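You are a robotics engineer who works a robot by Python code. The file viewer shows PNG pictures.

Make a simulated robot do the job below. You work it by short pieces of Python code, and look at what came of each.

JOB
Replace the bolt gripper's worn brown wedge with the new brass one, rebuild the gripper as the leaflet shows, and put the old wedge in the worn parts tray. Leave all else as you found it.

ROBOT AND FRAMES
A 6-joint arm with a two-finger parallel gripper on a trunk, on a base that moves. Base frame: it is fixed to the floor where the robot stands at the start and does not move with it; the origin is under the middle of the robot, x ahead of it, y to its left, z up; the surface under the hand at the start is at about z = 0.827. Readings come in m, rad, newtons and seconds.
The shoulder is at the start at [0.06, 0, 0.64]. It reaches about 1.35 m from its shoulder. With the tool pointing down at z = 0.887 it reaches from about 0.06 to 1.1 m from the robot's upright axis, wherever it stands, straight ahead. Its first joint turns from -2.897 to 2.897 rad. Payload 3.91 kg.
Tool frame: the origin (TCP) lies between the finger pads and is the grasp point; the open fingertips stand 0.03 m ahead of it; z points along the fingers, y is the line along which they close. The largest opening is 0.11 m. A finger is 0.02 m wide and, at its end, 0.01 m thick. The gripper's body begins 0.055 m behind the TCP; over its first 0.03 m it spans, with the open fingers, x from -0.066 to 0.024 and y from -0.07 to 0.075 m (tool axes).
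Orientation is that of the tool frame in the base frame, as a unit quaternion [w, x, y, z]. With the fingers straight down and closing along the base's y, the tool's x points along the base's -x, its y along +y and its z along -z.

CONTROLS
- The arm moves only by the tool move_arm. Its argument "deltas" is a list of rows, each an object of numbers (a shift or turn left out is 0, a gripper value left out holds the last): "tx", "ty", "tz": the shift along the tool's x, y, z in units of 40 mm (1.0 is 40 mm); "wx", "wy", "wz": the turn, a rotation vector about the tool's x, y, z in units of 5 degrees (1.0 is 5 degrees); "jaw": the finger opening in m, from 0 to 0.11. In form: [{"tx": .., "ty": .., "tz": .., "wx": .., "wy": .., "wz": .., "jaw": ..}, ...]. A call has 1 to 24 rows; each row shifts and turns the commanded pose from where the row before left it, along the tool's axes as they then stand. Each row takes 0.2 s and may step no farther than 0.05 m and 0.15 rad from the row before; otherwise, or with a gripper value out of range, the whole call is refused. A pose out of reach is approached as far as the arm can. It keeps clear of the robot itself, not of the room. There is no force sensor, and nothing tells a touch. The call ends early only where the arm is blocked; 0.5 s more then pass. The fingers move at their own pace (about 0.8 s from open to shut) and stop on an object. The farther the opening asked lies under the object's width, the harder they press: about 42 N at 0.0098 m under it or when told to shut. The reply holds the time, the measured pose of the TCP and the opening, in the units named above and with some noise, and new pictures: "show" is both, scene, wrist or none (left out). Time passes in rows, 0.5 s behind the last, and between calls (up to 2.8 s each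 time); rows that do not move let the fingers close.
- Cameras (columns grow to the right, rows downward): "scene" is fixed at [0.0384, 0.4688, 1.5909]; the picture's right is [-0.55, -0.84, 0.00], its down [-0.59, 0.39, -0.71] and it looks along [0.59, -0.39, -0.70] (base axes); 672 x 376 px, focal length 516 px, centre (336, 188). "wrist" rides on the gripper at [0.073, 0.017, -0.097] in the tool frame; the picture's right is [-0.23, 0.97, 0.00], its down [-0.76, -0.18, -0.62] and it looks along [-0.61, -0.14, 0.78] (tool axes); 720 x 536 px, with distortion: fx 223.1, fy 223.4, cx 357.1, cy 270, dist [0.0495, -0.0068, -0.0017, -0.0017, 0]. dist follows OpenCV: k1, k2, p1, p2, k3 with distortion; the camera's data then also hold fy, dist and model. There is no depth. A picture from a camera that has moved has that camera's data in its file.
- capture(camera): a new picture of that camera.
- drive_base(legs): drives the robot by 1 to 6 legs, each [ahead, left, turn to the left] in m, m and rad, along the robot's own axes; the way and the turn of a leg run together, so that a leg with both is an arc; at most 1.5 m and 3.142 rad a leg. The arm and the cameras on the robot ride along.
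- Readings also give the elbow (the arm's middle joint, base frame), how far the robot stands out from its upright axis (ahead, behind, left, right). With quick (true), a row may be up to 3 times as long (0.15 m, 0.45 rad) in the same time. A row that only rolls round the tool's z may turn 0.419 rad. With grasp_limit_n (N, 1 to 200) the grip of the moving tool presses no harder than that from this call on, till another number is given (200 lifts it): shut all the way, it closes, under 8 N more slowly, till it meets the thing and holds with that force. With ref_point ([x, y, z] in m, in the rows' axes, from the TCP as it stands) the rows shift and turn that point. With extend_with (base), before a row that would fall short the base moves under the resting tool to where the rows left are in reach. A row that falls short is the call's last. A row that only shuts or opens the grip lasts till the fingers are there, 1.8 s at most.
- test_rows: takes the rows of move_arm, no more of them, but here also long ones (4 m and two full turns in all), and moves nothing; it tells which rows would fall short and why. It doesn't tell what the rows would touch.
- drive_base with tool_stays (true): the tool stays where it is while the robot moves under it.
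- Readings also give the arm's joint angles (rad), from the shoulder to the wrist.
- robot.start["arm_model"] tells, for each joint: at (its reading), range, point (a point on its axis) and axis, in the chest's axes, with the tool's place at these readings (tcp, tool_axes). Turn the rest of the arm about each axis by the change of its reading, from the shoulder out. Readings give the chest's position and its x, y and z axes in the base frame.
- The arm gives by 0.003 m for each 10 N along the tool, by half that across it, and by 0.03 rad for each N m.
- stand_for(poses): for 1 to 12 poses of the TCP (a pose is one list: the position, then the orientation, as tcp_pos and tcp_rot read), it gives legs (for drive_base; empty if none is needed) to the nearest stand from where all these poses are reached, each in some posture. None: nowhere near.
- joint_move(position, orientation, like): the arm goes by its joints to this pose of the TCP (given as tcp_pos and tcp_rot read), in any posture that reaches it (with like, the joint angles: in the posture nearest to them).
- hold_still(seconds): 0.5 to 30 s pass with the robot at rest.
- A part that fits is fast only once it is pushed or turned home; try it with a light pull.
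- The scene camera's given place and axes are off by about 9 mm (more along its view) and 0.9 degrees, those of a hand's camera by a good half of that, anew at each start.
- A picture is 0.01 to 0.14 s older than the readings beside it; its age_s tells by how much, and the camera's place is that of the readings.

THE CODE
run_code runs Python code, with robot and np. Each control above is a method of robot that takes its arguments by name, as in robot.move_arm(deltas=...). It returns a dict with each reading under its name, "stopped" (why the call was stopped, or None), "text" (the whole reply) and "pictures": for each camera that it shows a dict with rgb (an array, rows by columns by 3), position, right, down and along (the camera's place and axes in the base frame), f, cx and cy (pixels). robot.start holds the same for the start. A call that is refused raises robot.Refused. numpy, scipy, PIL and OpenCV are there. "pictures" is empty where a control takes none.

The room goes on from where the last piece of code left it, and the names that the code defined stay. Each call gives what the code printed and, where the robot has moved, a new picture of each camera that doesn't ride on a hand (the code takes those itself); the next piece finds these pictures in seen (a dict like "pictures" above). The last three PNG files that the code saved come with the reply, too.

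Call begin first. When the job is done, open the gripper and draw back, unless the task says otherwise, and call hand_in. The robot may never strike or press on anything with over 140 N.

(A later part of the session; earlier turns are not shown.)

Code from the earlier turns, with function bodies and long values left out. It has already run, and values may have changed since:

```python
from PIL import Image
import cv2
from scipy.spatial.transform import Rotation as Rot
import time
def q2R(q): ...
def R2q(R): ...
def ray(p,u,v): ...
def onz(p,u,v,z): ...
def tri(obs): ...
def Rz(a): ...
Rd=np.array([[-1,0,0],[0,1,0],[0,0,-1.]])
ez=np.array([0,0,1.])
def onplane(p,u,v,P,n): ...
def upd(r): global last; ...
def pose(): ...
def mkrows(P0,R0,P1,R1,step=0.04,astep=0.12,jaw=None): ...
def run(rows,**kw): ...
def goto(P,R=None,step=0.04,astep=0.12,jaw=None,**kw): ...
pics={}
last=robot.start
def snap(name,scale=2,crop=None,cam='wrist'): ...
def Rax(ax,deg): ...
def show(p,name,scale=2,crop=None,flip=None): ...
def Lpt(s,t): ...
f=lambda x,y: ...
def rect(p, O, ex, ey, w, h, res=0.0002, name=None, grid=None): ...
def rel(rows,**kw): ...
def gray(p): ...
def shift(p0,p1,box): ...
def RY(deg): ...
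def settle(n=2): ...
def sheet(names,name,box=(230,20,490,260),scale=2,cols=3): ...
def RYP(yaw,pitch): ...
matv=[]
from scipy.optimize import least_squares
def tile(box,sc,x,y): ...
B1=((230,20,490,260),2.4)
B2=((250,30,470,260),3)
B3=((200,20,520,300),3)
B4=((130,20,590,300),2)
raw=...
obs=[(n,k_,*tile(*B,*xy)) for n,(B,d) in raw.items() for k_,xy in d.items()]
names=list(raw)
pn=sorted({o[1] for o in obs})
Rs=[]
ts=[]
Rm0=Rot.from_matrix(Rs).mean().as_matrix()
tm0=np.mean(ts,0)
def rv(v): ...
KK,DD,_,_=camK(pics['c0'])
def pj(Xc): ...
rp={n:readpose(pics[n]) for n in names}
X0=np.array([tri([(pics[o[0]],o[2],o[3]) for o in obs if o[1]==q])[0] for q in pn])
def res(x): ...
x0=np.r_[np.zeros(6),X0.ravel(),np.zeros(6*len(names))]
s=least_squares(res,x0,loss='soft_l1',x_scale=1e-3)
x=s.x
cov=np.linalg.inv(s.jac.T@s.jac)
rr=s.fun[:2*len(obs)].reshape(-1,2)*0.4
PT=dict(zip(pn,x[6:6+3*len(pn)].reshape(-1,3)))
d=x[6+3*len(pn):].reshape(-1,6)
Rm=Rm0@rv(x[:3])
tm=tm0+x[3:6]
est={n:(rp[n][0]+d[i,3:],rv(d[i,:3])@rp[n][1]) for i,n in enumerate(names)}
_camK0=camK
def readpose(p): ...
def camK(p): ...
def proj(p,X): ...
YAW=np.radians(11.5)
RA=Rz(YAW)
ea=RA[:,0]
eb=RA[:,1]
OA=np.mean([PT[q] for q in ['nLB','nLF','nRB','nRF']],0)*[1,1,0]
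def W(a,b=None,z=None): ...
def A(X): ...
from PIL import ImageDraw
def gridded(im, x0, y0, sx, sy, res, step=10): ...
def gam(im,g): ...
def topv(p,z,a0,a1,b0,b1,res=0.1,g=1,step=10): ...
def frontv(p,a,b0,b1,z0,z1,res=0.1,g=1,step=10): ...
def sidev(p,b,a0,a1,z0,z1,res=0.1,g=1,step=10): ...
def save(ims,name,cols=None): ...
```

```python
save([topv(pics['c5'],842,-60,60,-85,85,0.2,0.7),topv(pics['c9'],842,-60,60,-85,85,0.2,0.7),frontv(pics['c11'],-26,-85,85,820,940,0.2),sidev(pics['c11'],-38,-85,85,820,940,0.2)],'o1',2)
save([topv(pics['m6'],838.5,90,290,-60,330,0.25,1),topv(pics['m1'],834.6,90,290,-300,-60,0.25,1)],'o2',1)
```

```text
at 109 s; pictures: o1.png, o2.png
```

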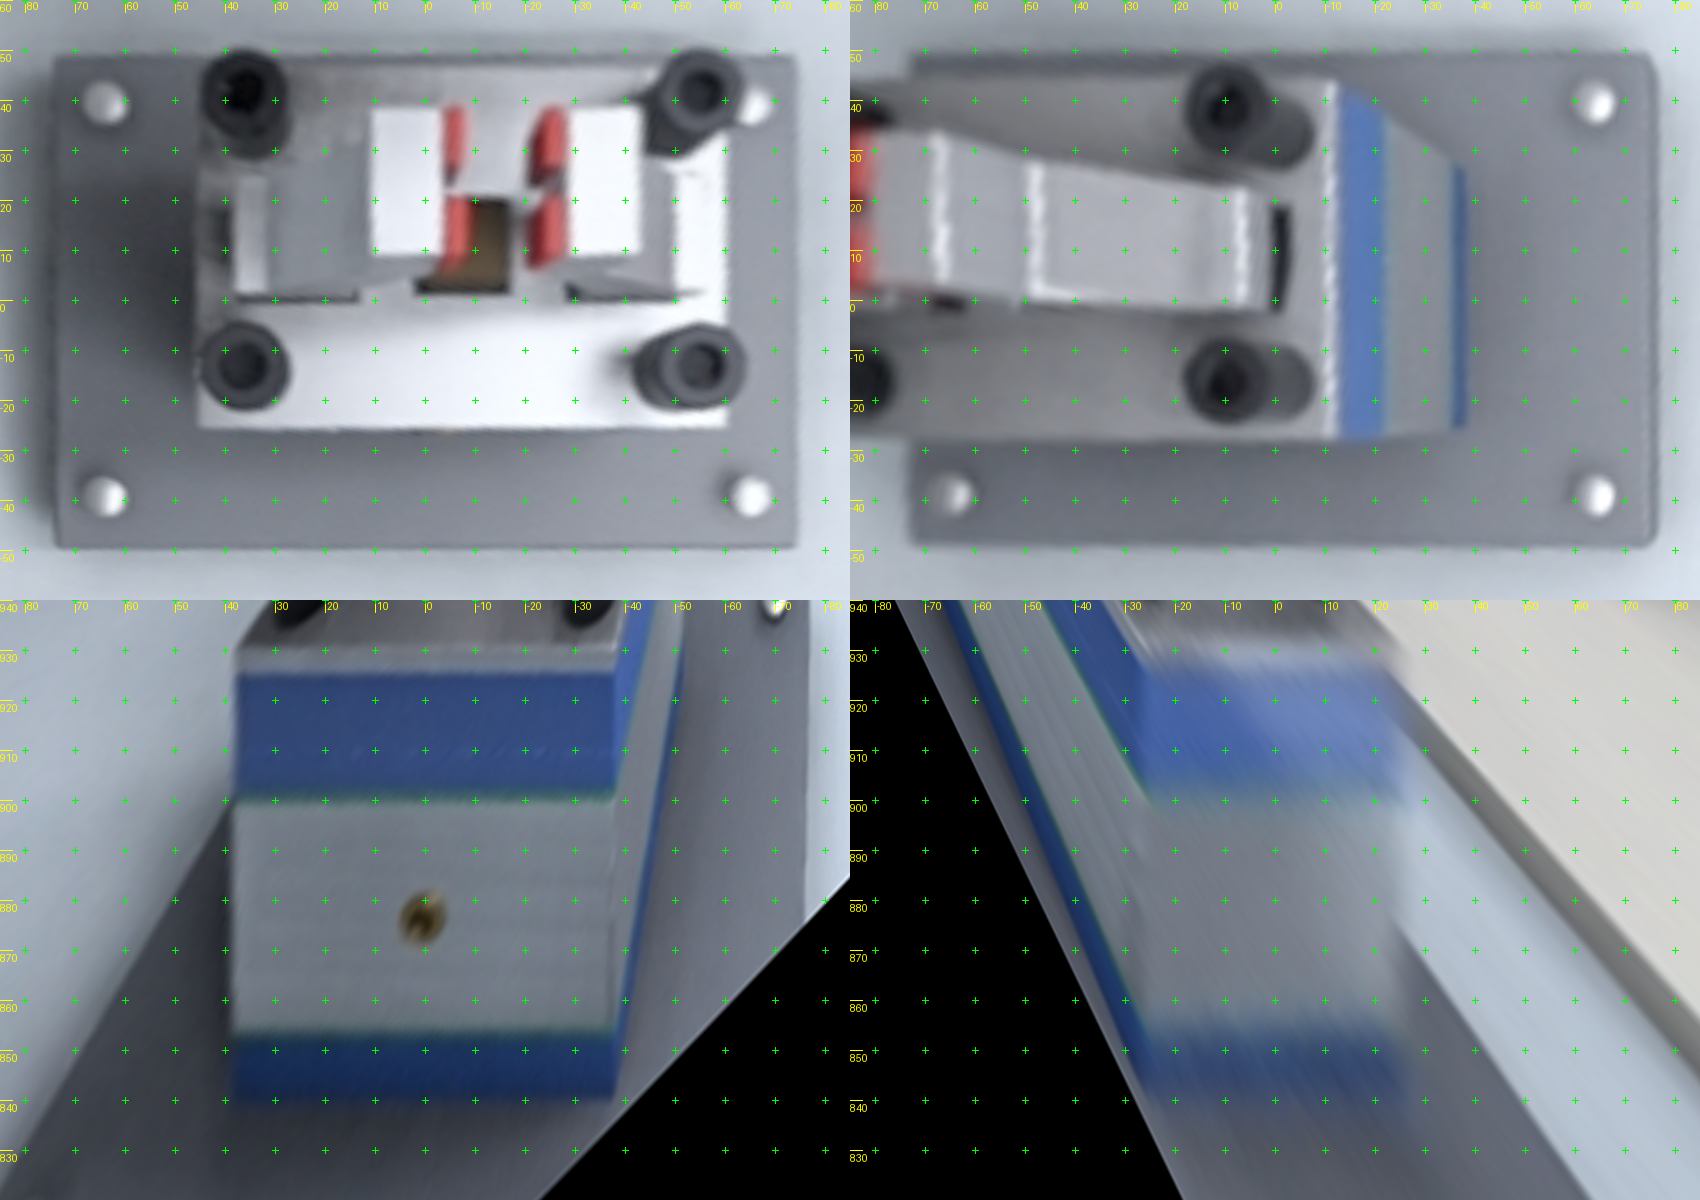

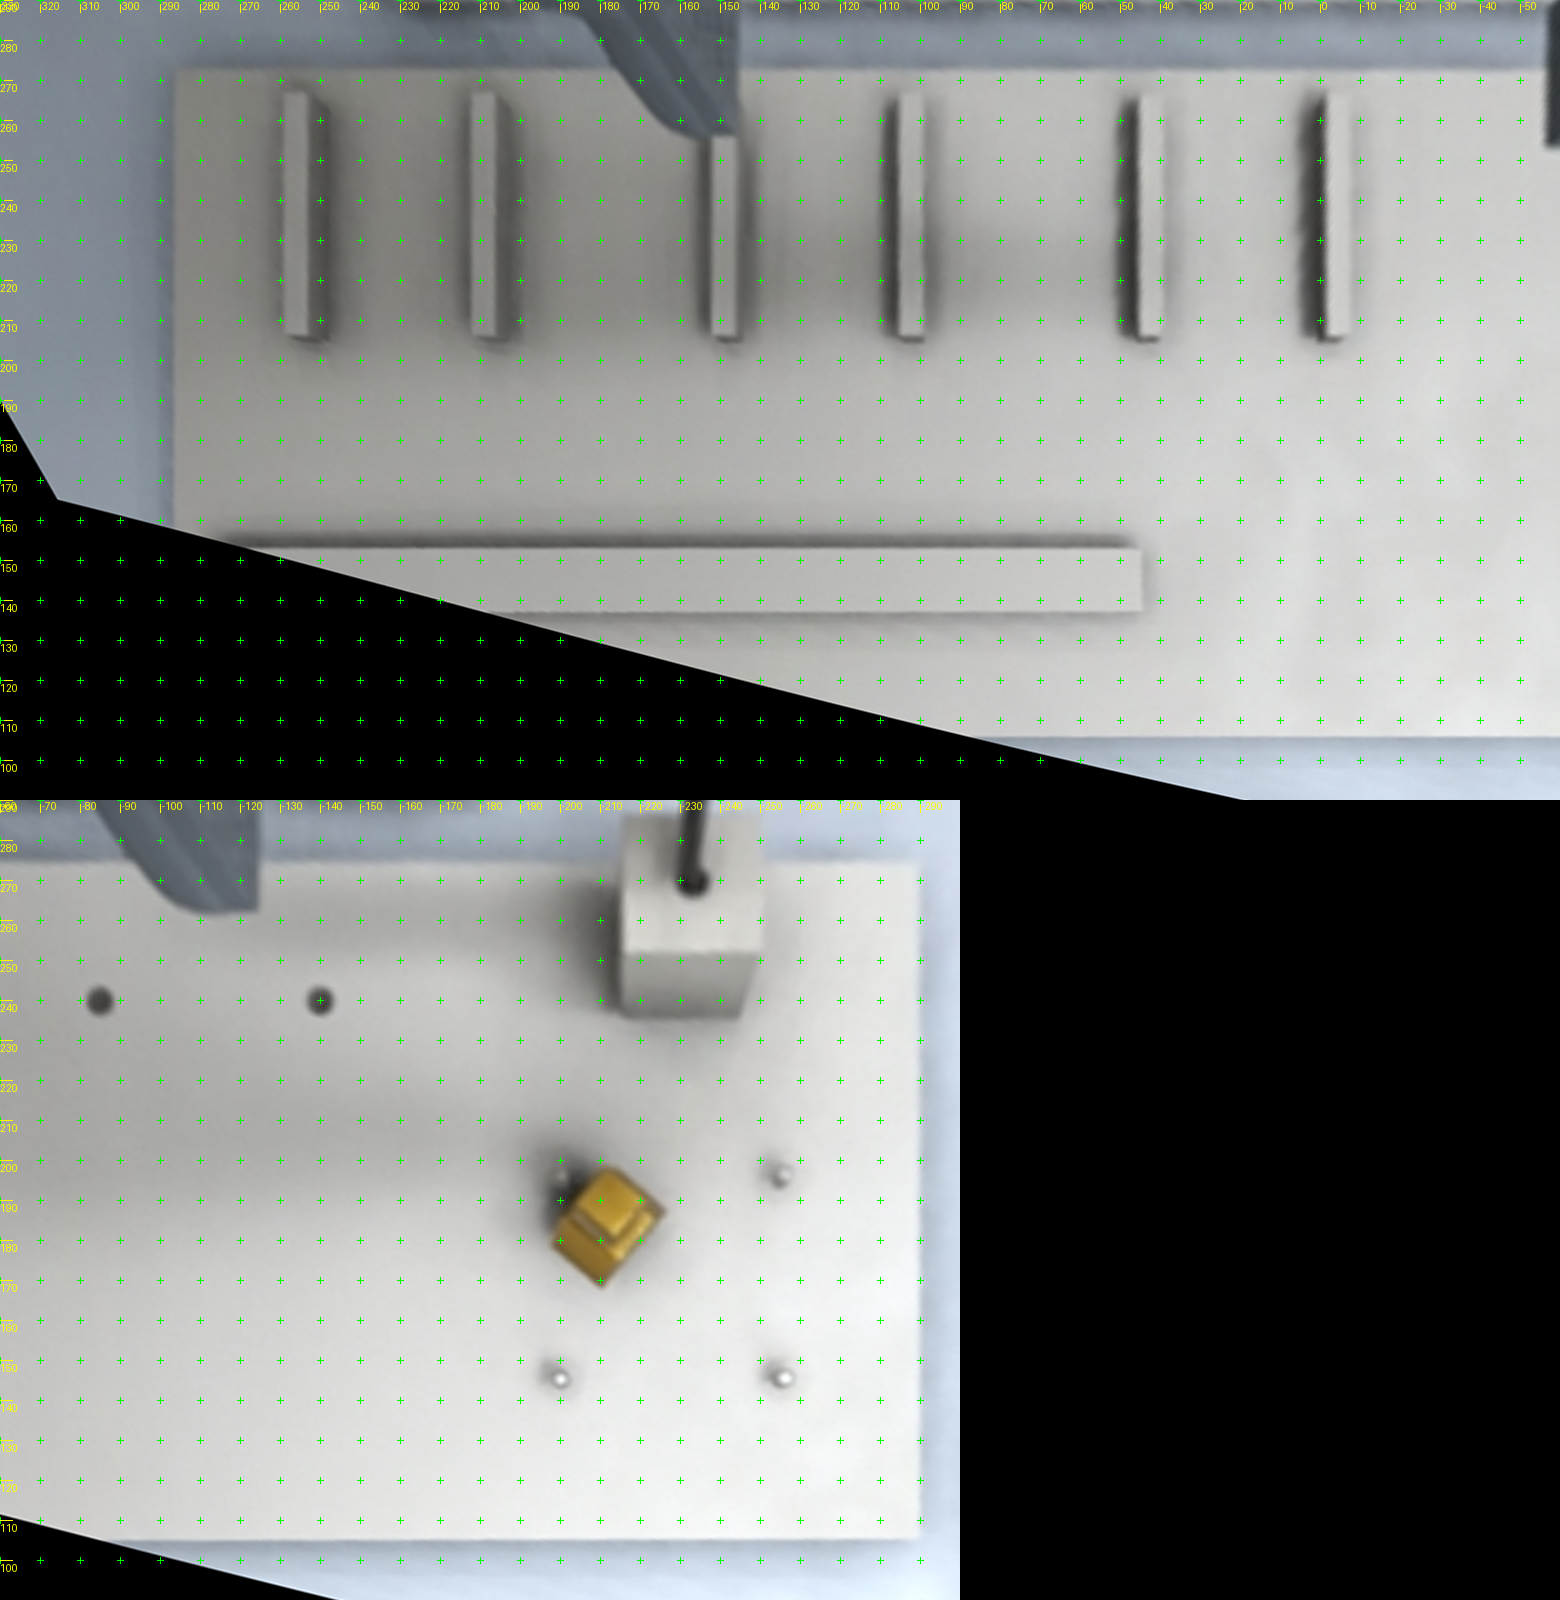

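```python
from scipy.ndimage import map_coordinates, gaussian_filter
GEO=dict(ca=0,cb=0,yaw=0,pa=49.5,pb=74.5,pz=841,tz=827,ha=26,hb=38,z1=854,z2=901,z3=926,z4=931,
         ma0=105,ma1=275,mb0=-290,mb1=289,mz=834.8,myaw=0,h1a=240,h1b=-85,h2a=240,h2b=-140,hr=3.5,
         ra0=137,ra1=153,rb0=45,rz=839,nr=5.5,nz=950.3,na=18,nb=30,qz=841,qb=0,qw=3)
STATE=dict(cover=True,nuts=['LB','LF','RB','RF'],fingers=['L','R'],extra=[],held=None)
NS=dict(LB=(1,1),LF=(-1,1),RB=(1,-1),RF=(-1,-1))
def seg(p0,p1,n):
    t=np.linspace(0,1,n)[:,None];p0=np.array(p0,float);p1=np.array(p1,float)
    return p0+(p1-p0)*t,np.tile((p1-p0)/np.linalg.norm(p1-p0),(n,1))
def circ(c,r,n):
    t=np.linspace(0,2*np.pi,n,endpoint=False)
    return np.array(c,float)+r*np.c_[np.cos(t),np.sin(t),0*t],np.c_[-np.sin(t),np.cos(t),0*t]
def model(g,st,C):
    """edges in the A frame, mm; C camera place in the A frame decides which ones are used"""
    E=[]
    def sides(a0,a1,b0,b1):
        return [((a0,b0),(a0,b1),(-1,0)),((a1,b0),(a1,b1),(1,0)),((a0,b0),(a1,b0),(0,-1)),((a0,b1),(a1,b1),(0,1))]
    def shrink(p,q,m):
        p=np.array(p,float);q=np.array(q,float);d=(q-p)/np.linalg.norm(q-p);return p+d*m,q-d*m
    G=GEO
    def facing(p,n,z): return ((C[0]-p[0])*n[0]+(C[1]-p[1])*n[1])/abs(C[2]-z)
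    for (p,q,n),(p_,_,_) in zip(sides(-g['pa'],g['pa'],-g['pb'],g['pb']),sides(-49.5,49.5,-74.5,74.5)):
        p,q=shrink(p,q,5);F=facing(p_,n,841)
        if F<0.02: E.append(('plate',)+seg([*p,g['pz']],[*q,g['pz']],24))
    Fs=[]
    for (p,q,n),(p_,_,_) in zip(sides(-g['ha'],g['ha'],-g['hb'],g['hb']),sides(-26,26,-38,38)):
        p,q=shrink(p,q,3);F=facing(p_,n,915);Fs.append(F)
        zt=g['z4'] if st['cover'] else g['z3']
        if F<0.0: E.append(('top',)+seg([*p,zt],[*q,zt],24))
        if F>0.2:
            for zk in ['z1','z2']+(['z3'] if st['cover'] and F>0.45 else []): E.append((zk,)+seg([*p,g[zk]],[*q,g[zk]],20))
    for ia,sa in [(0,-1),(1,1)]:
        for ib,sb in [(2,-1),(3,1)]:
            if Fs[ia]*Fs[ib]<0 and max(Fs[ia],Fs[ib])>0.1:
                E.append(('vert',)+seg([sa*g['ha'],sb*g['hb'],858],[sa*g['ha'],sb*g['hb'],923],20))
    for nn in st['nuts']:
        c=np.array([NS[nn][0]*g['na'],NS[nn][1]*g['nb'],g['nz']]);X,T=circ(c,g['nr'],20)
        c0=np.array([NS[nn][0]*18,NS[nn][1]*30]);X0,_=circ([0,0,0],1,20)
        m=X0[:,:2]@(C[:2]-c0)<0; E.append(('nut',X[m],T[m]))
        d=C[:2]-c0
        if np.linalg.norm(d)/abs(C[2]-940)>0.3:
            d=d/np.linalg.norm(d);pp=np.array([-d[1],d[0],0])
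            for s_ in(-1,1): E.append(('nut',)+seg(c+s_*pp*g['nr']-[0,0,2],c+s_*pp*g['nr']-[0,0,17],6))
    R=Rz(np.radians(g['yaw']))
    E=[(k,X@R.T+[g['ca'],g['cb'],0],T@R.T) for k,X,T in E]
    M=[]
    for (p,q,n),(p_,_,_) in zip(sides(g['ma0'],g['ma1'],g['mb0'],g['mb1']),sides(105,275,-290,290)):
        p,q=shrink(p,q,4)
        if facing(p_,n,835)<0.02: M.append(('mat',)+seg([*p,g['mz']],[*q,g['mz']],70 if n[0] else 24))
    M.append(('hole',)+circ([g['h1a'],g['h1b'],g['mz']],g['hr'],10));M.append(('hole',)+circ([g['h2a'],g['h2b'],g['mz']],g['hr'],10))
    R=Rz(np.radians(g['myaw']))
    M=[(k,(X-[190,0,0])@R.T+[190,0,0],T@R.T) for k,X,T in M]
    E+=M
    return np.concatenate([[k]*len(X) for k,X,T in E if len(X)]),np.vstack([e[1] for e in E]),np.vstack([e[2] for e in E])
def hitbox(C,X,lo,hi):
    d=X-C;d=np.where(np.abs(d)<1e-9,1e-9,d);t0=(np.array(lo)-C)/d;t1=(np.array(hi)-C)/d
    tn=np.minimum(t0,t1).max(1);tf=np.maximum(t0,t1).min(1);return (tn<tf)&(tn<1)&(tf>0)
def visible(p,st,lab,X):
    P,R=p['T'];C=A(P+R@tm);occ=np.zeros(len(X),bool)
    body=np.isin(lab,['top','z1','z2','z3','vert','nut'])
    occ|=~body&hitbox(C,X,[-28.5,-40.5,827],[28.5,40.5,932])
    occ|=np.isin(lab,['mat','hole'])&hitbox(C,X,[-53,-78,827],[53,78,843])
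    for nn in st['nuts']:
        a,b=NS[nn][0]*18,NS[nn][1]*30
        own=(lab=='nut')&(np.hypot(X[:,0]-a,X[:,1]-b)<8)
        occ|=~own&hitbox(C,X,[a-7,b-7,931],[a+7,b+7,952])
    for fn in st['fingers']:
        s_=1 if fn=='L' else -1
        for b0,b1,z0,z1 in [(12,32,931,955),(6,26,955,970),(3,16,970,992)]:
            occ|=hitbox(C,X,[-10,min(s_*b0,s_*b1),z0],[10,max(s_*b0,s_*b1),z1])
    for lo,hi in st['extra']+[([232,-248,830],[268,-212,872]),([244,-236,870],[256,-224,930]),([238,-275,915],[262,-185,945])]: occ|=hitbox(C,X,lo,hi)
    Xt=(W(X)-P)@R*1000;Ct=tm*1000;gp=p['gap']*500
    for s_ in(-1,1):
        for y0,y1,z0,z1,xw in [(gp-2,gp+13,-10,33,13),(gp-2,gp+20,-60,12,15)]:
            occ|=hitbox(Ct,Xt,[-xw,min(s_*y0,s_*y1),z0],[xw,max(s_*y0,s_*y1),z1])
    occ|=hitbox(Ct,Xt,[-66,-80,-90],[27,80,-52])
    if st['held'] is not None: occ|=hitbox(Ct,Xt,*st['held'])
    Xc=(Xt/1000-tm)@Rm;uv=pj(Xc)
    return ~occ&(Xc[:,2]>0.02)&(np.hypot(Xc[:,0],Xc[:,1])<1.7*Xc[:,2])&(uv[:,0]>8)&(uv[:,0]<712)&(uv[:,1]>6)&(uv[:,1]<300)&(Xc[:,2]<0.42)
def findedges(p,Xw,Tw,rng,thr=5):
    uv=proj(p,Xw);t=proj(p,Xw+Tw*1e-4)-uv;t/=np.linalg.norm(t,axis=1)[:,None];n=np.c_[-t[:,1],t[:,0]]
    s=np.arange(-rng-0.5,rng+0.501,0.125)
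    if 'sm' not in p: p['sm']=[gaussian_filter(p['rgb'][...,c].astype(np.float32),0.5) for c in range(3)]
    prof=0
    for o in(-1,0,1):
        q=uv[:,None]+t[:,None]*o*0.8+n[:,None]*s[None,:,None]
        prof=prof+np.stack([map_coordinates(p['sm'][c],[q[...,1],q[...,0]],order=1,mode='nearest') for c in range(3)],-1)/3
    g=np.sqrt(((prof[:,8:]-prof[:,:-8])**2).mean(-1));g=gaussian_filter(g,[0,2]);ss=s[4:-4]
    i=(g*np.exp(-0.5*(ss/(rng*1.2))**2)).argmax(1);ar=np.arange(len(i))
    for _ in range(6):
        ic=np.clip(i,1,len(ss)-2);i=np.where(g[ar,ic+1]>g[ar,ic],ic+1,np.where(g[ar,ic-1]>g[ar,ic],ic-1,ic))
    ok=(i>0)&(i<len(ss)-1);i=np.clip(i,1,len(ss)-2)
    a,b,c=g[ar,i-1],g[ar,i],g[ar,i+1];d=ss[i]+0.125*np.clip(0.5*(a-c)/np.minimum(a-2*b+c,-1e-6),-1,1)
    ok&=b>thr
    return uv+n*d[:,None],n,ok,b
def measure(p,st,g,rng):
    camK(p);P,R=p['T'];C=A(P+R@tm);lab,X,T=model(g,st,C);v=visible(p,st,lab,X);idx=np.where(v)[0]
    if len(idx)==0: return C,idx,np.zeros((0,2)),np.zeros((0,2)),np.zeros(0),lab[idx]
    q,n,ok,b=findedges(p,W(X[idx]),T[idx]@RA.T,rng)
    return C,idx[ok],q[ok],n[ok],np.minimum(1,b[ok]/15),lab[idx[ok]]
import copy
ST0=copy.deepcopy(STATE)
def BA(views,keys,rng):
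    global Rm,tm
    ms=[measure(pics[n],pics[n].get('st',ST0),GEO,rng) for n in views];rps=[readpose(pics[n]) for n in views]
    ng=len(keys)
    def rview(i,mx,gx,d):
        g=dict(GEO);g.update(zip(keys,gx));C,idx,q,n,w,lab=ms[i]
        X=W(model(g,pics[views[i]].get('st',ST0),C)[1][idx]);P,R=rps[i];R=rv(d[:3]*1e-3)@R;P=P+d[3:]*1e-3
        Rc=R@Rm0@rv(mx[:3]*1e-3);c=P+R@(tm0+mx[3:]*1e-3)
        return ((pj((X-c)@Rc)-q)*n).sum(1)
    mx=np.r_[Rot.from_matrix(Rm0.T@Rm).as_rotvec(),tm-tm0]*1e3;gx=np.array([GEO[k] for k in keys],float)
    ds=np.array([np.r_[Rot.from_matrix(pics[n]['T'][1]@rps[i][1].T).as_rotvec(),pics[n]['T'][0]-rps[i][0]]*1e3 for i,n in enumerate(views)])
    N=6+ng+6*len(views)
    for it in range(3):
        H=np.zeros((N,N));b=np.zeros(N);allr=[]
        for i in range(len(views)):
            v=np.r_[mx,gx,ds[i]];F=lambda v:rview(i,v[:6],v[6:6+ng],v[6+ng:]);r0=F(v)
            J=np.array([(F(v+0.01*e)-r0)/0.01 for e in np.eye(len(v))]).T
            w=ms[i][4]**2/(1+(r0/0.3)**2)/0.6**2;ix=np.r_[np.arange(6+ng),6+ng+6*i+np.arange(6)]
            H[np.ix_(ix,ix)]+=J.T@(J*w[:,None]);b[ix]+=J.T@(w*r0);allr.append(r0)
        pw=np.r_[[1/100]*3,[1/25]*3,[1/9]*ng,np.tile([1/1.2**2]*3+[1/0.55**2]*3,len(views))];pv=np.r_[mx,0*gx,ds.ravel()]
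        H+=np.diag(pw);b+=pw*pv;dx=-np.linalg.solve(H,b);mx+=dx[:6];gx+=dx[6:6+ng];ds+=dx[6+ng:].reshape(-1,6)
    GEO.update(zip(keys,gx));Rm=Rm0@rv(mx[:3]*1e-3);tm=tm0+mx[3:]*1e-3
    for i,n in enumerate(views): pics[n]['T']=(rps[i][0]+ds[i,3:]*1e-3,rv(ds[i,:3]*1e-3)@rps[i][1])
    sd=np.sqrt(np.diag(np.linalg.inv(H)));r=np.concatenate(allr)
    print('n',len(r),'mad',np.median(np.abs(r)).round(3),'mount',mx.round(2),'sd',sd[:6].round(2),'ds sd',ds.std(0).round(2))
    return ms,allr,sd
keys='ca cb yaw pa pb pz ha hb z1 z2 z3 z4 ma0 ma1 mb0 mb1 mz myaw h1a h1b h2a h2b hr nr nz na nb'.split()
t=time.time()
for rng in (2,1.5): ms,allr,sd=BA(names,keys,rng)
print({k:round(float(GEO[k]),2) for k in keys},time.time()-t)
lab=np.concatenate([m[5] for m in ms]);r_=np.concatenate(allr)
for l in set(lab): print(l,(lab==l).sum(),np.median(np.abs(r_[lab==l])).round(2))
```

```text
n 4444 mad 0.116 mount [ 3.94  0.28 -2.11 -4.05  0.04 -0.41] sd [0.49 0.65 0.58 0.19 0.16 0.47] ds sd [0.44 0.25 0.5  0.26 0.4  0.26]
n 4495 mad 0.112 mount [ 3.78  0.22 -2.08 -4.03  0.07 -0.48] sd [0.47 0.65 0.58 0.18 0.16 0.47] ds sd [0.41 0.3  0.52 0.27 0.4  0.26]
{'ca': 0.08, 'cb': -0.12, 'yaw': 0.02, 'pa': 50.07, 'pb': 74.95, 'pz': 839.65, 'ha': 25.87, 'hb': 37.98, 'z1': 854.99, 'z2': 900.41, 'z3': 926.18, 'z4': 930.81, 'ma0': 105.32, 'ma1': 274.86, 'mb0': -289.65, 'mb1': 289.93, 'mz': 834.83, 'myaw': 0.01, 'h1a': 239.9, 'h1b': -84.9, 'h2a': 239.9, 'h2b': -139.9, 'hr': 3.14, 'nr': 5.69, 'nz': 950.4, 'na': 17.97, 'nb': 29.99} 32.39720416069031
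top 387 0.11
nut 928 0.15
vert 419 0.14
z1 281 0.1
plate 822 0.11
hole 267 0.1
mat 959 0.08
z2 276 0.17
z3 156 0.09
at 109 s; pictures: none, as the robot has not moved
```

```python
def loc(p,st=None,verbose=False):
    st=copy.deepcopy(st or STATE);p['st']=st
    P0,R0=readpose(p);p['T']=(P0,R0);d=np.zeros(6)
    for rng in (3.5,2,1.5):
        C,idx,q,n,w0,lab=measure(p,st,GEO,rng)
        if len(idx)<8: p['q']=(0,9,np.ones(3)*.55);return p
        X=W(model(GEO,st,C)[1][idx])
        def F(d):
            R=rv(d[:3]*1e-3)@R0;P=P0+d[3:]*1e-3
            return ((pj((X-P-R@tm)@(R@Rm))-q)*n).sum(1)
        for it in range(5):
            r0=F(d);J=np.array([(F(d+0.01*e)-r0)/0.01 for e in np.eye(6)]).T
            sc=1.0 if (rng>3 and it<3) else 0.3
            w=w0**2/(1+(r0/sc)**2)/0.5**2;pw=np.array([1/1.0**2]*3+[1/0.55**2]*3)
            H=J.T@(J*w[:,None])+np.diag(pw);d=d-np.linalg.solve(H,J.T@(w*r0)+pw*d)
        p['T']=(P0+d[3:]*1e-3,rv(d[:3]*1e-3)@R0)
    p['q']=(len(idx),float(np.median(np.abs(F(d)))),np.sqrt(np.diag(np.linalg.inv(H)))[3:]);p['edges']=(q,F(d))
    if verbose: print('loc n',p['q'][0],'mad %.2f'%p['q'][1],'sd',p['q'][2].round(2),'corr',d.round(2))
    return p
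def rotA(R):
    # yaw of the tool in the table frame, and the tool's lean along a and b, degrees
    M=RA.T@R;return np.degrees([np.arctan2(-M[0,1],M[1,1]),M[0,2],M[1,2]])
cnt=[0]
def look(name=None,verbose=False):
    cnt[0]+=1;name=name or 'cur'
    r=robot.capture(camera='wrist');p=r['pictures']['wrist'];p['tcp']=pose();p['gap']=last['finger_gap'];pics[name]=p
    loc(p,verbose=verbose)
    if verbose: print('TCP',A(p['T'][0]).round(2),'yaw,lean',rotA(p['T'][1]).round(2),'gap',p['gap'])
    return p
def view(p,box=(270,130,450,290),sc=6,g=0.8,pts=None,lines=None):
    im=Image.fromarray(gam(p['rgb'],g)).crop(box).resize(((box[2]-box[0])*sc,(box[3]-box[1])*sc),Image.BICUBIC);d=ImageDraw.Draw(im)
    tf=lambda uv:(np.array(uv)+0.5-box[:2])*sc
    for u in (pts if pts is not None else []):
        x,y=tf(u);d.ellipse([x-1.5,y-1.5,x+1.5,y+1.5],fill=(0,255,0))
    for L in (lines or []): d.line([tuple(tf(u)) for u in L],fill=(0,255,0))
    return np.array(im.rotate(180))
def ptool(X): return pj((np.atleast_2d(np.array(X,float))/1000-tm)@Rm)
def tray(u,v):
    n=cv2.undistortPointsIter(np.array([[[u,v]]],float),KK,DD,None,None,(3,100,1e-9))[0,0]
    r=Rm@np.array([n[0],n[1],1]);return tm*1000,r/np.linalg.norm(r)
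goto([0.60,0.22,1.08],RY(0)); goto(W(0,0,1060),RY(0)); settle()
ims=[]
for g_ in (0.06,0.03,0.011,0.0):
    run([{'jaw':g_}]+[{'jaw':g_}]*3); p=look(f'f{g_}',True); h=p['gap']*500
    L=[ptool([[10,s_*h,0],[10,s_*h,30],[-10,s_*h,30],[-10,s_*h,0]]) for s_ in(-1,1)]+[ptool([[10,s_*h,30],[10,s_*(h+10),30],[10,s_*(h+10),20]]) for s_ in(-1,1)]
    ims.append(view(p,(260,170,440,300),5,0.7,lines=L))
save(ims,'o1',2)
```

```text
at [0.6016 0.2202 1.0829] err mm [1.6 0.2 2.9] rot err deg [-0.31 -0.38  0.32] gap 0.1101
at [0.4564 0.153  1.0619] err mm [-2.9678  2.9904  1.9   ] rot err deg [ 0.47 -0.07 -0.36] gap 0.1101
loc n 161 mad 0.08 sd [0.16 0.12 0.24] corr [ 0.57  0.46 -0.1  -0.77  0.33 -0.78]
TCP [  -1.84    3.44 1062.29] yaw,lean [-0.34  0.06  0.42] gap 0.0605
loc n 146 mad 0.11 sd [0.17 0.13 0.26] corr [ 0.14 -0.05  0.15  0.04 -0.07  0.49]
TCP [  -1.9     4.01 1061.78] yaw,lean [-0.32  0.04  0.43] gap 0.0305
loc n 152 mad 0.10 sd [0.16 0.13 0.25] corr [ 0.21 -0.2  -0.07  0.12 -0.08  0.53]
TCP [  -2.13    4.03 1061.83] yaw,lean [-0.33 -0.04  0.43] gap 0.0112
loc n 157 mad 0.10 sd [0.16 0.13 0.24] corr [ 0.63 -0.32  0.03  0.57  0.05  0.58]
TCP [  -2.4     4.15 1061.9 ] yaw,lean [-0.33 -0.12  0.4 ] gap 0.0
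at 119 s; pictures: scene, o1.png
```

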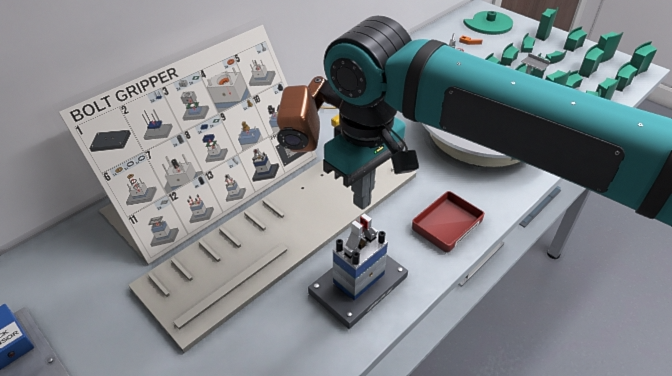

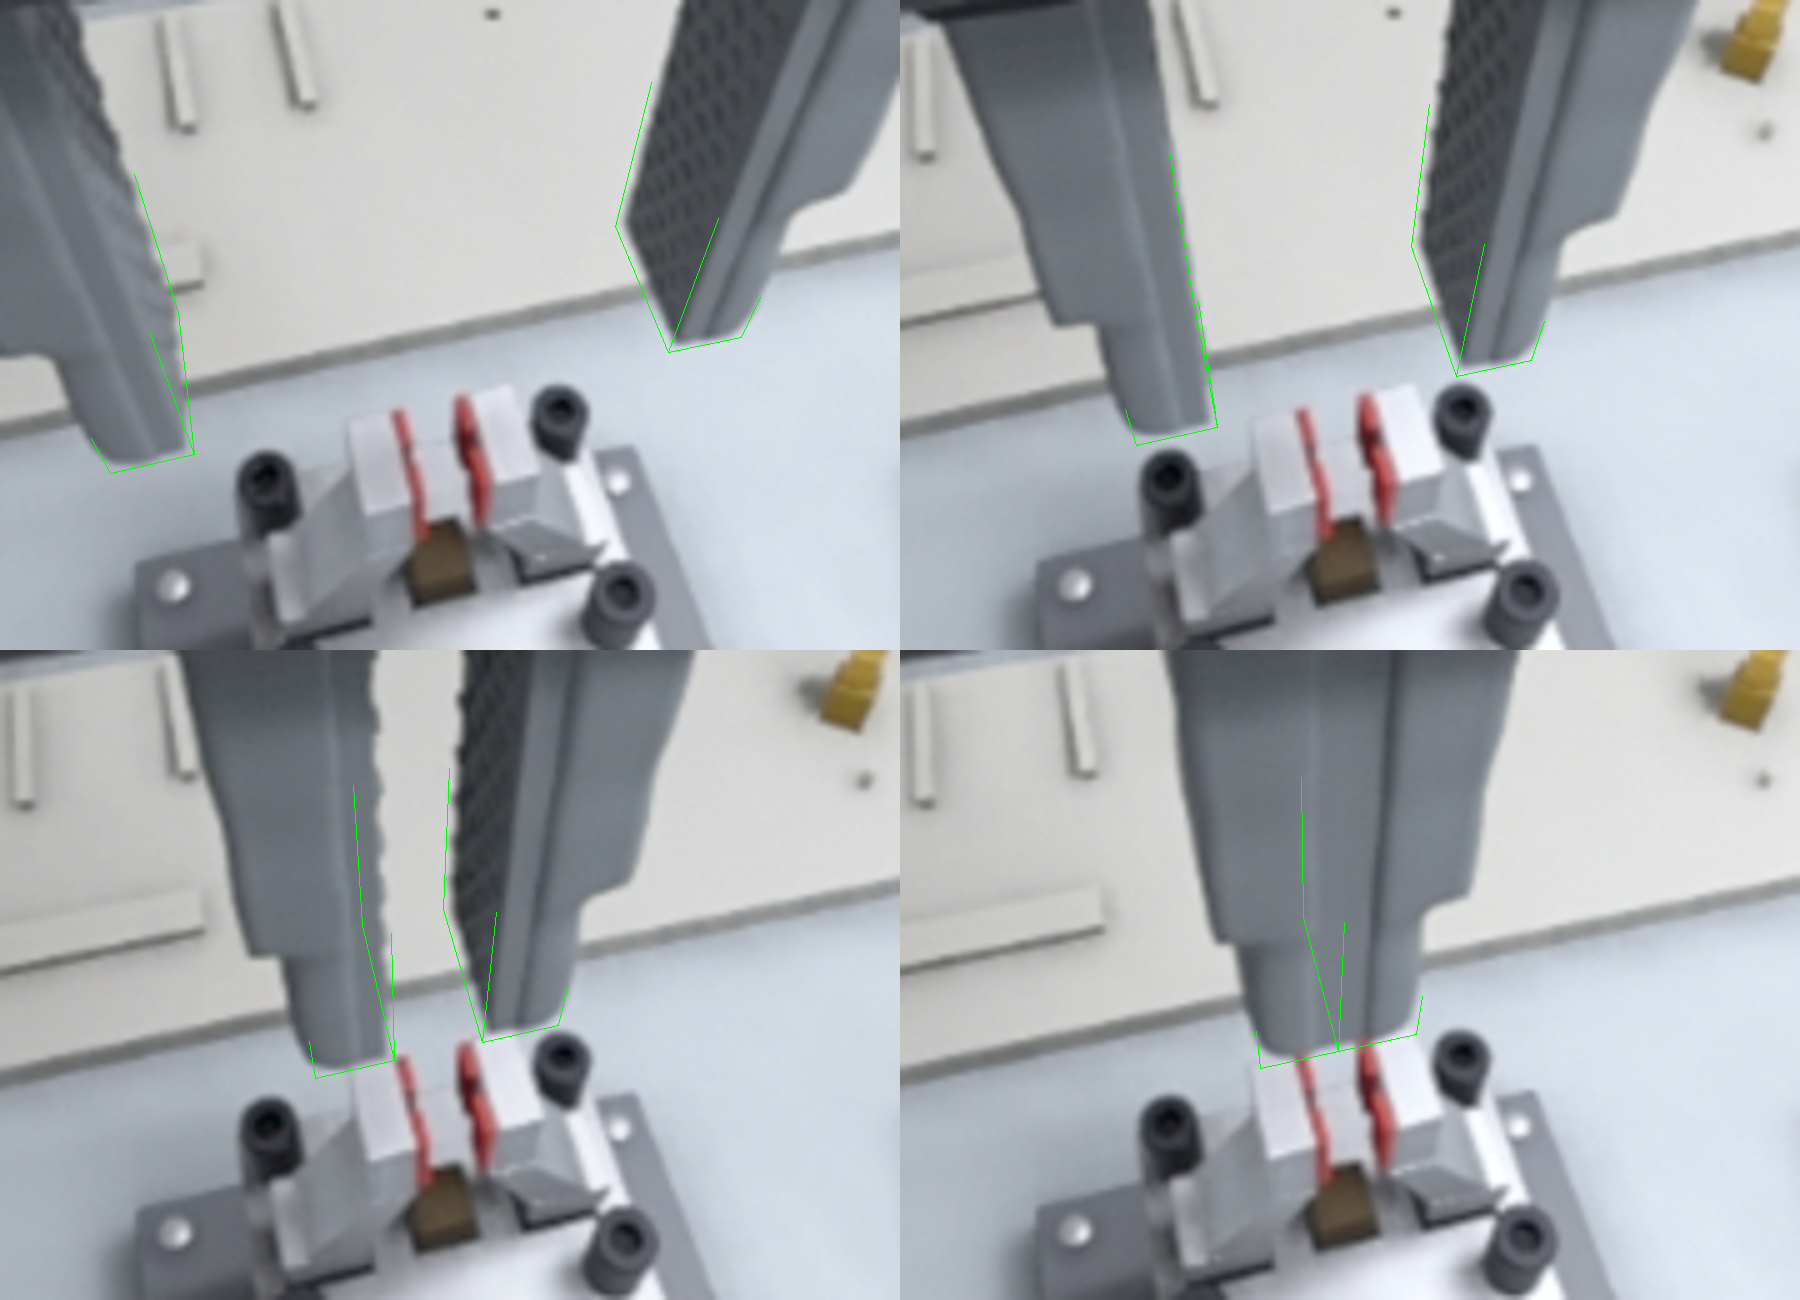

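```python
def mv(d,n=None,wait=1,rot=None,jaw=None,step=10,**kw):
    """shift by d (mm, table frame); rot = rotation vector in degrees (table frame)"""
    P0,R0=pose();R1=R0 if rot is None else rv(RA@np.radians(rot))@R0
    rows=mkrows(P0,R0,P0+RA@np.array(d,float)/1000,R1,step/1000,0.12,jaw)
    return run(rows+[{'tx':0}]*wait,**kw)
run([{'jaw':0.04}]*2)
t=time.time()
P0=A(look()['T'][0]);cum=np.zeros(3)
for d in [(0,0,0),(0.3,0,0),(0.3,0,0),(0.3,0,0),(0.3,0,0),(0.3,0,0),(0,-.3,0),(0,-.3,0),(0,-.3,0),(0,-.3,0),(0,-.3,0),(0,0,0),(0,0,-3),(0,0,-3),(0,0,-3),(0,0,-3),(0,0,-3),(0,0,0),(0,0,15),(0,0,-15),(0,0,15),(0,0,-15),(0,0,0)]:
    mv(d,wait=2);cum+=d;p=look();print(d,'true-cmd',(A(p['T'][0])-P0-cum).round(2),'read-true',(A(pose()[0])-A(p['T'][0])).round(2),rotA(p['T'][1]).round(2),last['time_s'])
print(time.time()-t)
```

```text
(0, 0, 0) true-cmd [-0.   -0.01 -0.05] read-true [ 1.09  0.14 -0.52] [-0.39 -0.17  0.36] 120.2
(0.3, 0, 0) true-cmd [-0.47 -1.35 -1.06] read-true [ 0.77  0.05 -0.6 ] [-0.34 -0.21  0.37] 120.9
(0.3, 0, 0) true-cmd [-0.49 -2.12 -1.04] read-true [ 0.49  0.31 -0.62] [-0.34 -0.18  0.4 ] 121.6
(0.3, 0, 0) true-cmd [-1.24 -2.05 -2.25] read-true [ 0.3   0.16 -0.01] [-0.35 -0.18  0.38] 122.3
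(0.3, 0, 0) true-cmd [-1.17 -2.76 -3.25] read-true [-0.07 -1.16 -0.21] [-0.31 -0.17  0.4 ] 123.0
(0.3, 0, 0) true-cmd [-1.47 -2.79 -3.2 ] read-true [-0.17 -1.12 -0.26] [-0.31 -0.16  0.39] 123.7
(0, -0.3, 0) true-cmd [-1.02 -2.99 -3.31] read-true [0.17 0.76 0.04] [-0.31 -0.2   0.34] 124.4
(0, -0.3, 0) true-cmd [-1.06 -2.71 -3.32] read-true [0.12 0.79 0.06] [-0.3  -0.19  0.34] 125.1
(0, -0.3, 0) true-cmd [-0.66 -3.27 -3.29] read-true [ 0.61  0.55 -0.38] [-0.33 -0.19  0.41] 125.8
(0, -0.3, 0) true-cmd [-0.99 -2.9  -3.25] read-true [ 0.55  0.56 -0.42] [-0.34 -0.19  0.41] 126.5
(0, -0.3, 0) true-cmd [-0.98 -2.59 -3.23] read-true [ 0.54  0.55 -0.43] [-0.34 -0.19  0.4 ] 127.2
(0, 0, 0) true-cmd [-0.98 -2.6  -3.23] read-true [ 0.54  0.56 -0.44] [-0.34 -0.19  0.41] 127.9
(0, 0, -3) true-cmd [-1.43 -2.58 -3.57] read-true [ 0.55 -0.6  -0.4 ] [-0.32 -0.21  0.39] 128.6
(0, 0, -3) true-cmd [-1.1  -3.24 -3.37] read-true [-0.16  0.15 -0.3 ] [-0.33 -0.21  0.4 ] 129.3
(0, 0, -3) true-cmd [-1.48 -3.1  -3.38] read-true [ 0.29  0.39 -1.28] [-0.28 -0.19  0.37] 130.0
(0, 0, -3) true-cmd [-1.76 -3.17 -2.39] read-true [-0.25 -0.08 -0.17] [-0.37 -0.19  0.41] 130.7
(0, 0, -3) true-cmd [-1.35 -2.25 -2.45] read-true [ 0.13  0.88 -0.12] [-0.34 -0.21  0.35] 131.4
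(0, 0, 0) true-cmd [-1.39 -2.26 -2.47] read-true [ 0.05  0.82 -0.1 ] [-0.34 -0.21  0.35] 132.1
(0, 0, 15) true-cmd [-1.3  -2.73 -4.15] read-true [ 0.57  0.24 -0.02] [-0.36 -0.2   0.37] 133.0
(0, 0, -15) true-cmd [-1.75 -3.35 -2.77] read-true [-0.07 -0.45 -0.2 ] [-0.32 -0.17  0.38] 133.9
(0, 0, 15) true-cmd [-1.74 -2.49 -2.97] read-true [ 0.02 -0.31  0.3 ] [-0.31 -0.2   0.4 ] 134.8
(0, 0, -15) true-cmd [-1.99 -1.78 -2.52] read-true [ 0.94 -0.24 -0.65] [-0.37 -0.17  0.37] 135.7
(0, 0, 0) true-cmd [-2.04 -1.8  -2.58] read-true [ 0.89 -0.2  -0.58] [-0.37 -0.17  0.37] 136.4
62.34246611595154
at 136 s; pictures: scene
```

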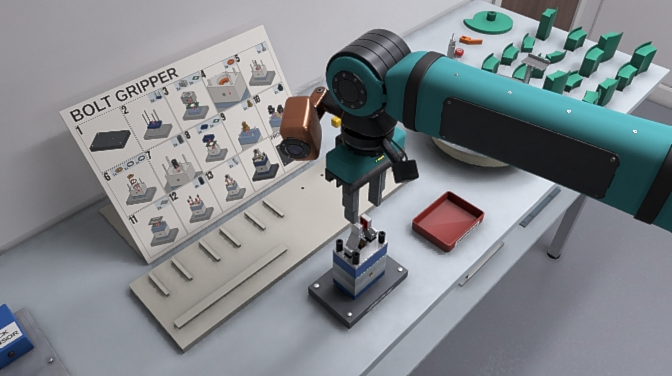

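```python
def servo(target,R=None,tol=0.3,ztol=0.6,rtol=0.15,off=(0,0,30),maxit=10,gain=0.75,verbose=True,name=None,fixz=True):
    """bring the tool point off (mm, tool frame) to target (mm, table frame)"""
    off=np.array(off,float)/1000;target=np.array(target,float)
    for it in range(maxit+1):
        p=look(name);P,Rt=p['T'];e=target-A(P+Rt@off)
        er=np.zeros(3) if R is None else np.degrees(RA.T@Rot.from_matrix(R@Rt.T).as_rotvec())
        if not fixz: e[2]=0
        ok=np.hypot(*e[:2])<tol and abs(e[2])<ztol and np.abs(er).max()<rtol
        if ok or it==maxit: break
        if np.abs(er).max()<rtol*0.6: er=er*0
        g_=gain if np.linalg.norm(e)<3 else 0.9
        d=e*g_-np.cross(np.radians(er),RA.T@Rt@off*1000)
        mv(d,rot=er,wait=2)
    if verbose: print('servo',it,'ok' if ok else 'NOT OK','at',A(P+Rt@off).round(2),'err',e.round(2),'yaw,lean',rotA(Rt).round(2),'n',p['q'][0],'mad %.2f'%p['q'][1],'gap',p['gap'])
    return p
def go(target,R=None,off=(0,0,30),step=0.04,astep=0.14,jaw=None,**kw):
    P0,R0=pose();R=R0 if R is None else R
    P=W(target)-R@np.array(off,float)/1000
    return run(mkrows(P0,R0,P,R,step,astep,jaw)+[{'tx':0}],**kw)
go([0,-14,1020],RY(90))
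p=servo([0,-14,1012],RY(90))
save(view(p),'o1')
print(last['text'])
```

```text
servo 10 NOT OK at [   0.54  -14.71 1010.83] err [-0.54  0.71  1.17] yaw,lean [90.17 -0.28 -0.22] n 257 mad 0.14 gap 0.0401
time_s: 146.8
tcp_pos: [0.4641, 0.135, 1.0401]
tcp_rot: [0.003, 0.775, -0.631, 0.0]
finger_gap: 0.0401
joint angles: [-0.326, -0.288, 0.0, 1.897, -0.003, 1.536, -1.447]
elbow: [-0.0557, -0.0395, 1.2229]
joints allow a turn about the tool's z of: [4.363, -1.571]
robot x, y, heading: [0.0018, 0.0018, -0.002]
stands out: [0.523, 0.305, 0.305, 0.305]
chest position: [0.0606, 0.0004, 0.6381]
chest axes: [[1.0, 0.0, -0.0016], [0.0, 1.0, -0.0002], [0.0016, 0.0002, 1.0]]
at 147 s; pictures: scene, o1.png
```

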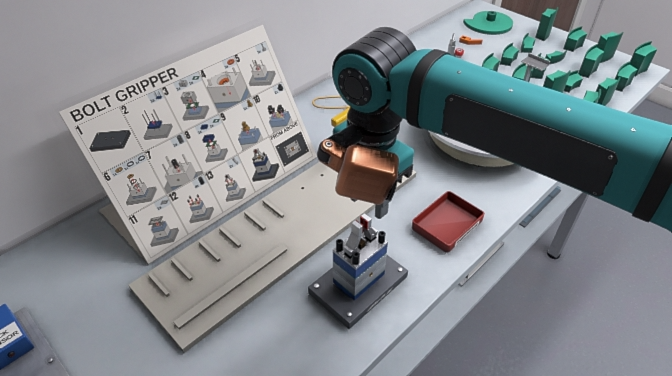

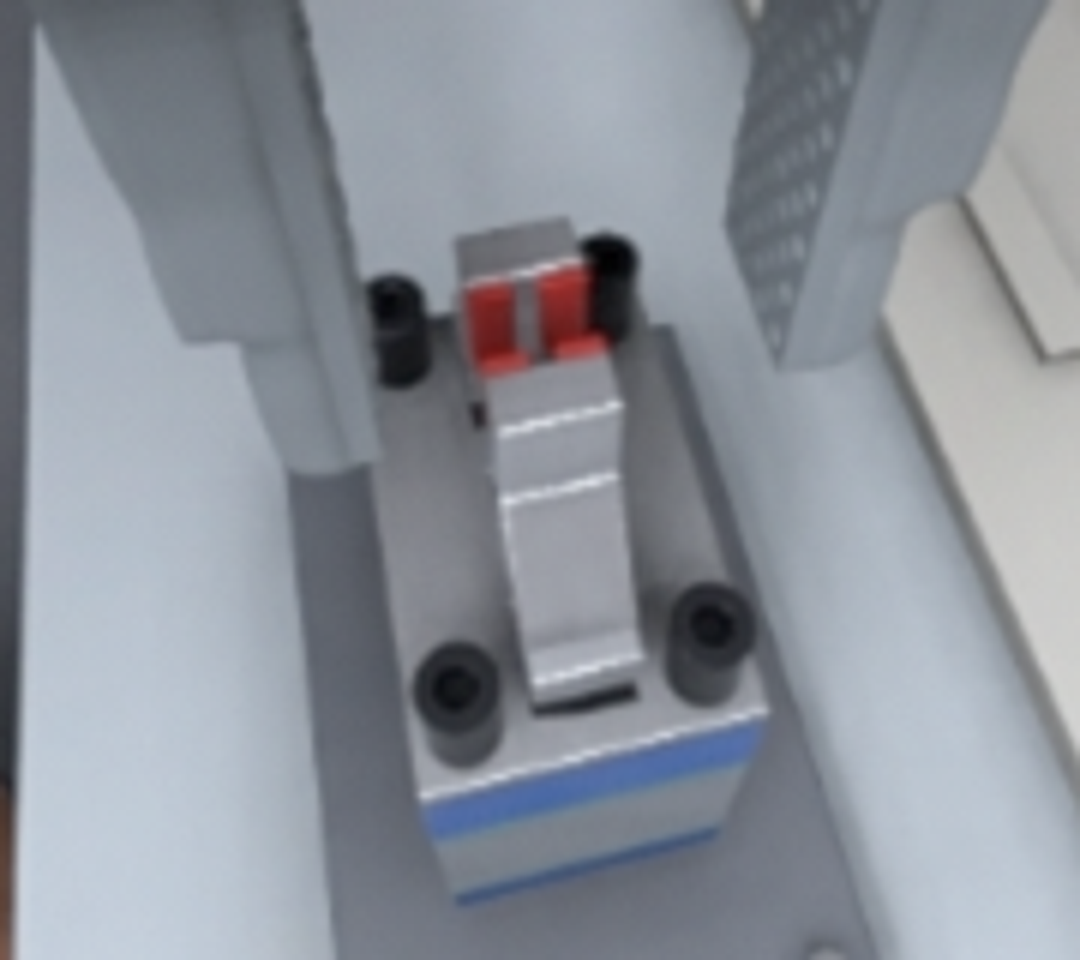

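```python
p=look();P0=A(p['T'][0]);cum=np.zeros(3);prev=np.zeros(3)
def trial(d,**kw):
    global cum,prev
    t0=last['time_s'];mv(d,**kw);cum+=d;p=look();e=A(p['T'][0])-P0-cum
    print(np.round(d,2),'true-cmd',e.round(2),'step',(e-prev+d).round(2),'read-true',(A(pose()[0])-A(p['T'][0])).round(2),rotA(p['T'][1]).round(2),round(last['time_s']-t0,1),last['joint angles']);prev=e
for i in range(5): trial(np.array([0.02,0,0]),wait=2)
for i in range(5): trial(np.array([0,0.1,0]),wait=2)
for i in range(4): trial(np.array([0,0,0.5]),wait=6)
for i in range(4): trial(np.array([-0.5,0,0]),wait=0)
for i in range(6): trial(np.array([0,(-1)**i*1.0,0]),wait=2,step=0.11)
```

```text
[0.02 0.   0.  ] true-cmd [-0.21 -0.07  0.11] step [-0.19 -0.07  0.11] read-true [ 1.02 -1.07 -0.63] [90.17 -0.25 -0.2 ] 0.7 [-0.326, -0.288, 0.0, 1.897, -0.003, 1.536, -1.447]
[0.02 0.   0.  ] true-cmd [-0.24 -0.06  0.1 ] step [-0.01  0.01 -0.01] read-true [ 1.03 -1.07 -0.63] [90.17 -0.25 -0.2 ] 0.7 [-0.326, -0.288, 0.0, 1.897, -0.003, 1.536, -1.447]
[0.02 0.   0.  ] true-cmd [-0.26 -0.05  0.1 ] step [ 0.    0.01 -0.  ] read-true [ 1.03 -1.08 -0.72] [90.17 -0.25 -0.19] 0.7 [-0.326, -0.288, 0.0, 1.897, -0.003, 1.536, -1.447]
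[0.02 0.   0.  ] true-cmd [-0.28 -0.08  0.08] step [-0.   -0.02 -0.01] read-true [ 1.03 -1.06 -0.71] [90.17 -0.25 -0.2 ] 0.7 [-0.326, -0.288, 0.0, 1.897, -0.003, 1.536, -1.447]
[0.02 0.   0.  ] true-cmd [-0.29 -0.07  0.1 ] step [0.01 0.01 0.01] read-true [ 1.02 -1.07 -0.72] [90.17 -0.25 -0.19] 0.7 [-0.326, -0.288, 0.0, 1.897, -0.003, 1.536, -1.447]
[0.  0.1 0. ] true-cmd [-0.31 -0.17  0.1 ] step [-0.02 -0.   -0.  ] read-true [ 1.04 -1.06 -0.62] [90.17 -0.25 -0.19] 0.7 [-0.326, -0.288, 0.0, 1.897, -0.003, 1.536, -1.447]
[0.  0.1 0. ] true-cmd [-0.29 -0.27  0.08] step [ 0.03  0.   -0.01] read-true [ 1.02 -1.07 -0.71] [90.18 -0.25 -0.2 ] 0.7 [-0.326, -0.288, 0.0, 1.897, -0.003, 1.536, -1.447]
[0.  0.1 0. ] true-cmd [-0.9  -0.33 -0.15] step [-0.61  0.04 -0.23] read-true [ 1.09  0.23 -0.68] [90.17 -0.22 -0.18] 0.7 [-0.326, -0.29, 0.0, 1.897, -0.003, 1.536, -1.447]
[0.  0.1 0. ] true-cmd [-1.02 -0.42 -0.14] step [-0.12  0.01  0.01] read-true [ 1.2   0.22 -0.69] [90.16 -0.22 -0.18] 0.7 [-0.326, -0.29, 0.0, 1.897, -0.003, 1.536, -1.447]
[0.  0.1 0. ] true-cmd [-0.5   0.07  0.2 ] step [0.51 0.59 0.33] read-true [ 1.06 -0.55 -0.52] [90.18 -0.28 -0.19] 0.7 [-0.328, -0.288, 0.0, 1.897, -0.003, 1.536, -1.445]
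[0.  0.  0.5] true-cmd [-0.6   0.04 -0.34] step [-0.1  -0.03 -0.04] read-true [ 1.16 -0.52 -0.49] [90.18 -0.25 -0.14] 1.5 [-0.328, -0.288, 0.0, 1.897, -0.003, 1.536, -1.445]
[0.  0.  0.5] true-cmd [-0.29 -0.57 -0.05] step [ 0.31 -0.61  0.79] read-true [ 0.67 -0.79 -1.07] [90.17 -0.23 -0.17] 1.5 [-0.326, -0.288, 0.0, 1.895, -0.003, 1.538, -1.447]
[0.  0.  0.5] true-cmd [ 0.1   0.08 -0.31] step [0.39 0.65 0.24] read-true [ 0.12  0.32 -0.62] [90.19 -0.27 -0.17] 1.5 [-0.328, -0.288, 0.0, 1.894, -0.003, 1.538, -1.445]
[0.  0.  0.5] true-cmd [ 0.11  0.09 -0.81] step [ 0.01  0.01 -0.  ] read-true [ 0.12  0.32 -0.62] [90.19 -0.27 -0.18] 1.5 [-0.328, -0.288, 0.0, 1.894, -0.003, 1.538, -1.445]
[-0.5  0.   0. ] true-cmd [-0.69 -0.52 -1.15] step [-1.3  -0.6  -0.34] read-true [ 0.55 -0.33 -0.37] [90.16 -0.19 -0.15] 0.6 [-0.326, -0.29, 0.0, 1.895, -0.003, 1.538, -1.447]
[-0.5  0.   0. ] true-cmd [-0.2  -0.57 -1.22] step [-0.01 -0.05 -0.07] read-true [ 0.64 -0.4  -0.3 ] [90.16 -0.2  -0.15] 0.2 [-0.326, -0.29, 0.0, 1.895, -0.003, 1.538, -1.447]
[-0.5  0.   0. ] true-cmd [-0.18 -0.56 -1.18] step [-0.48  0.01  0.05] read-true [ 0.61 -0.4  -0.35] [90.16 -0.2  -0.15] 0.4 [-0.326, -0.29, 0.0, 1.897, -0.003, 1.538, -1.447]
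[-0.5  0.   0. ] true-cmd [-0.   -0.57 -1.01] step [-0.32 -0.01  0.16] read-true [ 1.5  -0.11 -0.51] [90.17 -0.24 -0.17] 0.5 [-0.326, -0.291, 0.0, 1.897, -0.003, 1.538, -1.447]
[0. 1. 0.] true-cmd [-0.78  0.68  0.04] step [-0.77  2.25  1.06] read-true [ 0.4  -0.54  0.33] [90.17 -0.24 -0.17] 2.5 [-0.333, -0.291, 0.0, 1.895, -0.003, 1.541, -1.442]
[ 0. -1.  0.] true-cmd [-0.36  0.11  0.78] step [ 0.42 -1.57  0.73] read-true [ 0.8  -0.47 -1.1 ] [90.18 -0.24 -0.19] 2.5 [-0.328, -0.291, 0.0, 1.894, -0.003, 1.541, -1.445]
[0. 1. 0.] true-cmd [-0.49 -0.64 -0.17] step [-0.14  0.25 -0.95] read-true [ 1.33 -0.29 -0.26] [90.18 -0.25 -0.18] 2.5 [-0.33, -0.291, 0.0, 1.895, -0.003, 1.539, -1.445]
[ 0. -1.  0.] true-cmd [-0.18 -0.29  0.7 ] step [ 0.31 -0.66  0.87] read-true [ 0.91 -0.12 -0.02] [90.17 -0.23 -0.18] 2.5 [-0.328, -0.291, 0.0, 1.894, -0.003, 1.541, -1.447]
[0. 1. 0.] true-cmd [-0.1  -1.12  0.6 ] step [ 0.07  0.17 -0.1 ] read-true [ 0.86 -0.2  -0.12] [90.19 -0.25 -0.19] 2.5 [-0.328, -0.291, 0.0, 1.894, -0.003, 1.541, -1.445]
[ 0. -1.  0.] true-cmd [-0.22  0.52  0.37] step [-0.12  0.64 -0.22] read-true [ 0.44 -1.44  0.1 ] [90.19 -0.25 -0.2 ] 2.5 [-0.33, -0.291, 0.0, 1.895, -0.003, 1.541, -1.443]
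at 177 s; pictures: scene
```

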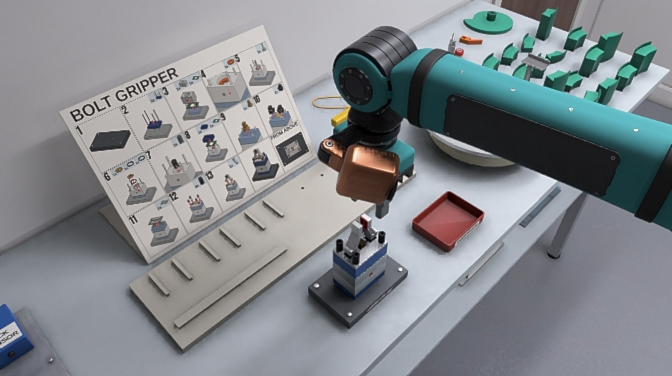

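```python
def servo(target,R=None,tol=0.45,ztol=0.8,rtol=0.2,off=(0,0,30),maxit=12,verbose=True,name=None,fixz=True):
    off=np.array(off,float)/1000;target=np.array(target,float);k=0
    for it in range(maxit+1):
        p=look(name);P,Rt=p['T'];e=target-A(P+Rt@off)
        er=np.zeros(3) if R is None else np.degrees(RA.T@Rot.from_matrix(R@Rt.T).as_rotvec())
        if not fixz: e[2]=0
        ok=np.hypot(*e[:2])<tol and abs(e[2])<ztol and np.abs(er).max()<rtol
        if ok or it==maxit: break
        if np.abs(er).max()<rtol*0.6: er=er*0
        if np.linalg.norm(e)>4: g_=1.0
        else: k+=1;g_=max(0.35,1/(k+0.6))
        er=er*max(g_,0.5)
        mv(e*g_-np.cross(np.radians(er),RA.T@Rt@off*1000),rot=er,wait=2)
    if verbose: print('servo',it,'ok' if ok else 'NOT OK','at',A(P+Rt@off).round(2),'err',e.round(2),'yaw,lean',rotA(Rt).round(2),'n',p['q'][0],'mad %.2f'%p['q'][1],'gap',p['gap'])
    return p
def T3(l): 
    X,e=tri([(pics[n],*tile(*B,x,y)) for n,B,x,y in l]);return A(X).round(1),e
print('hole top',T3([('m0',B3,324,317),('m1',B3,1424,230),('m2',B3,493,1179),('m3',B3,1576,1106)]))
save([frontv(pics['m2'],250,-290,-170,825,965,0.15),frontv(pics['m2'],242,-290,-170,825,965,0.15),topv(pics['m1'],940,220,280,-290,-170,0.15),topv(pics['m0'],940,220,280,-290,-170,0.15)],'o1',2)
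```

```text
hole top (array([ 249.9, -230. ,  874.8]), [0.45, 0.34, 0.52, 0.8])
at 177 s; pictures: o1.png
```

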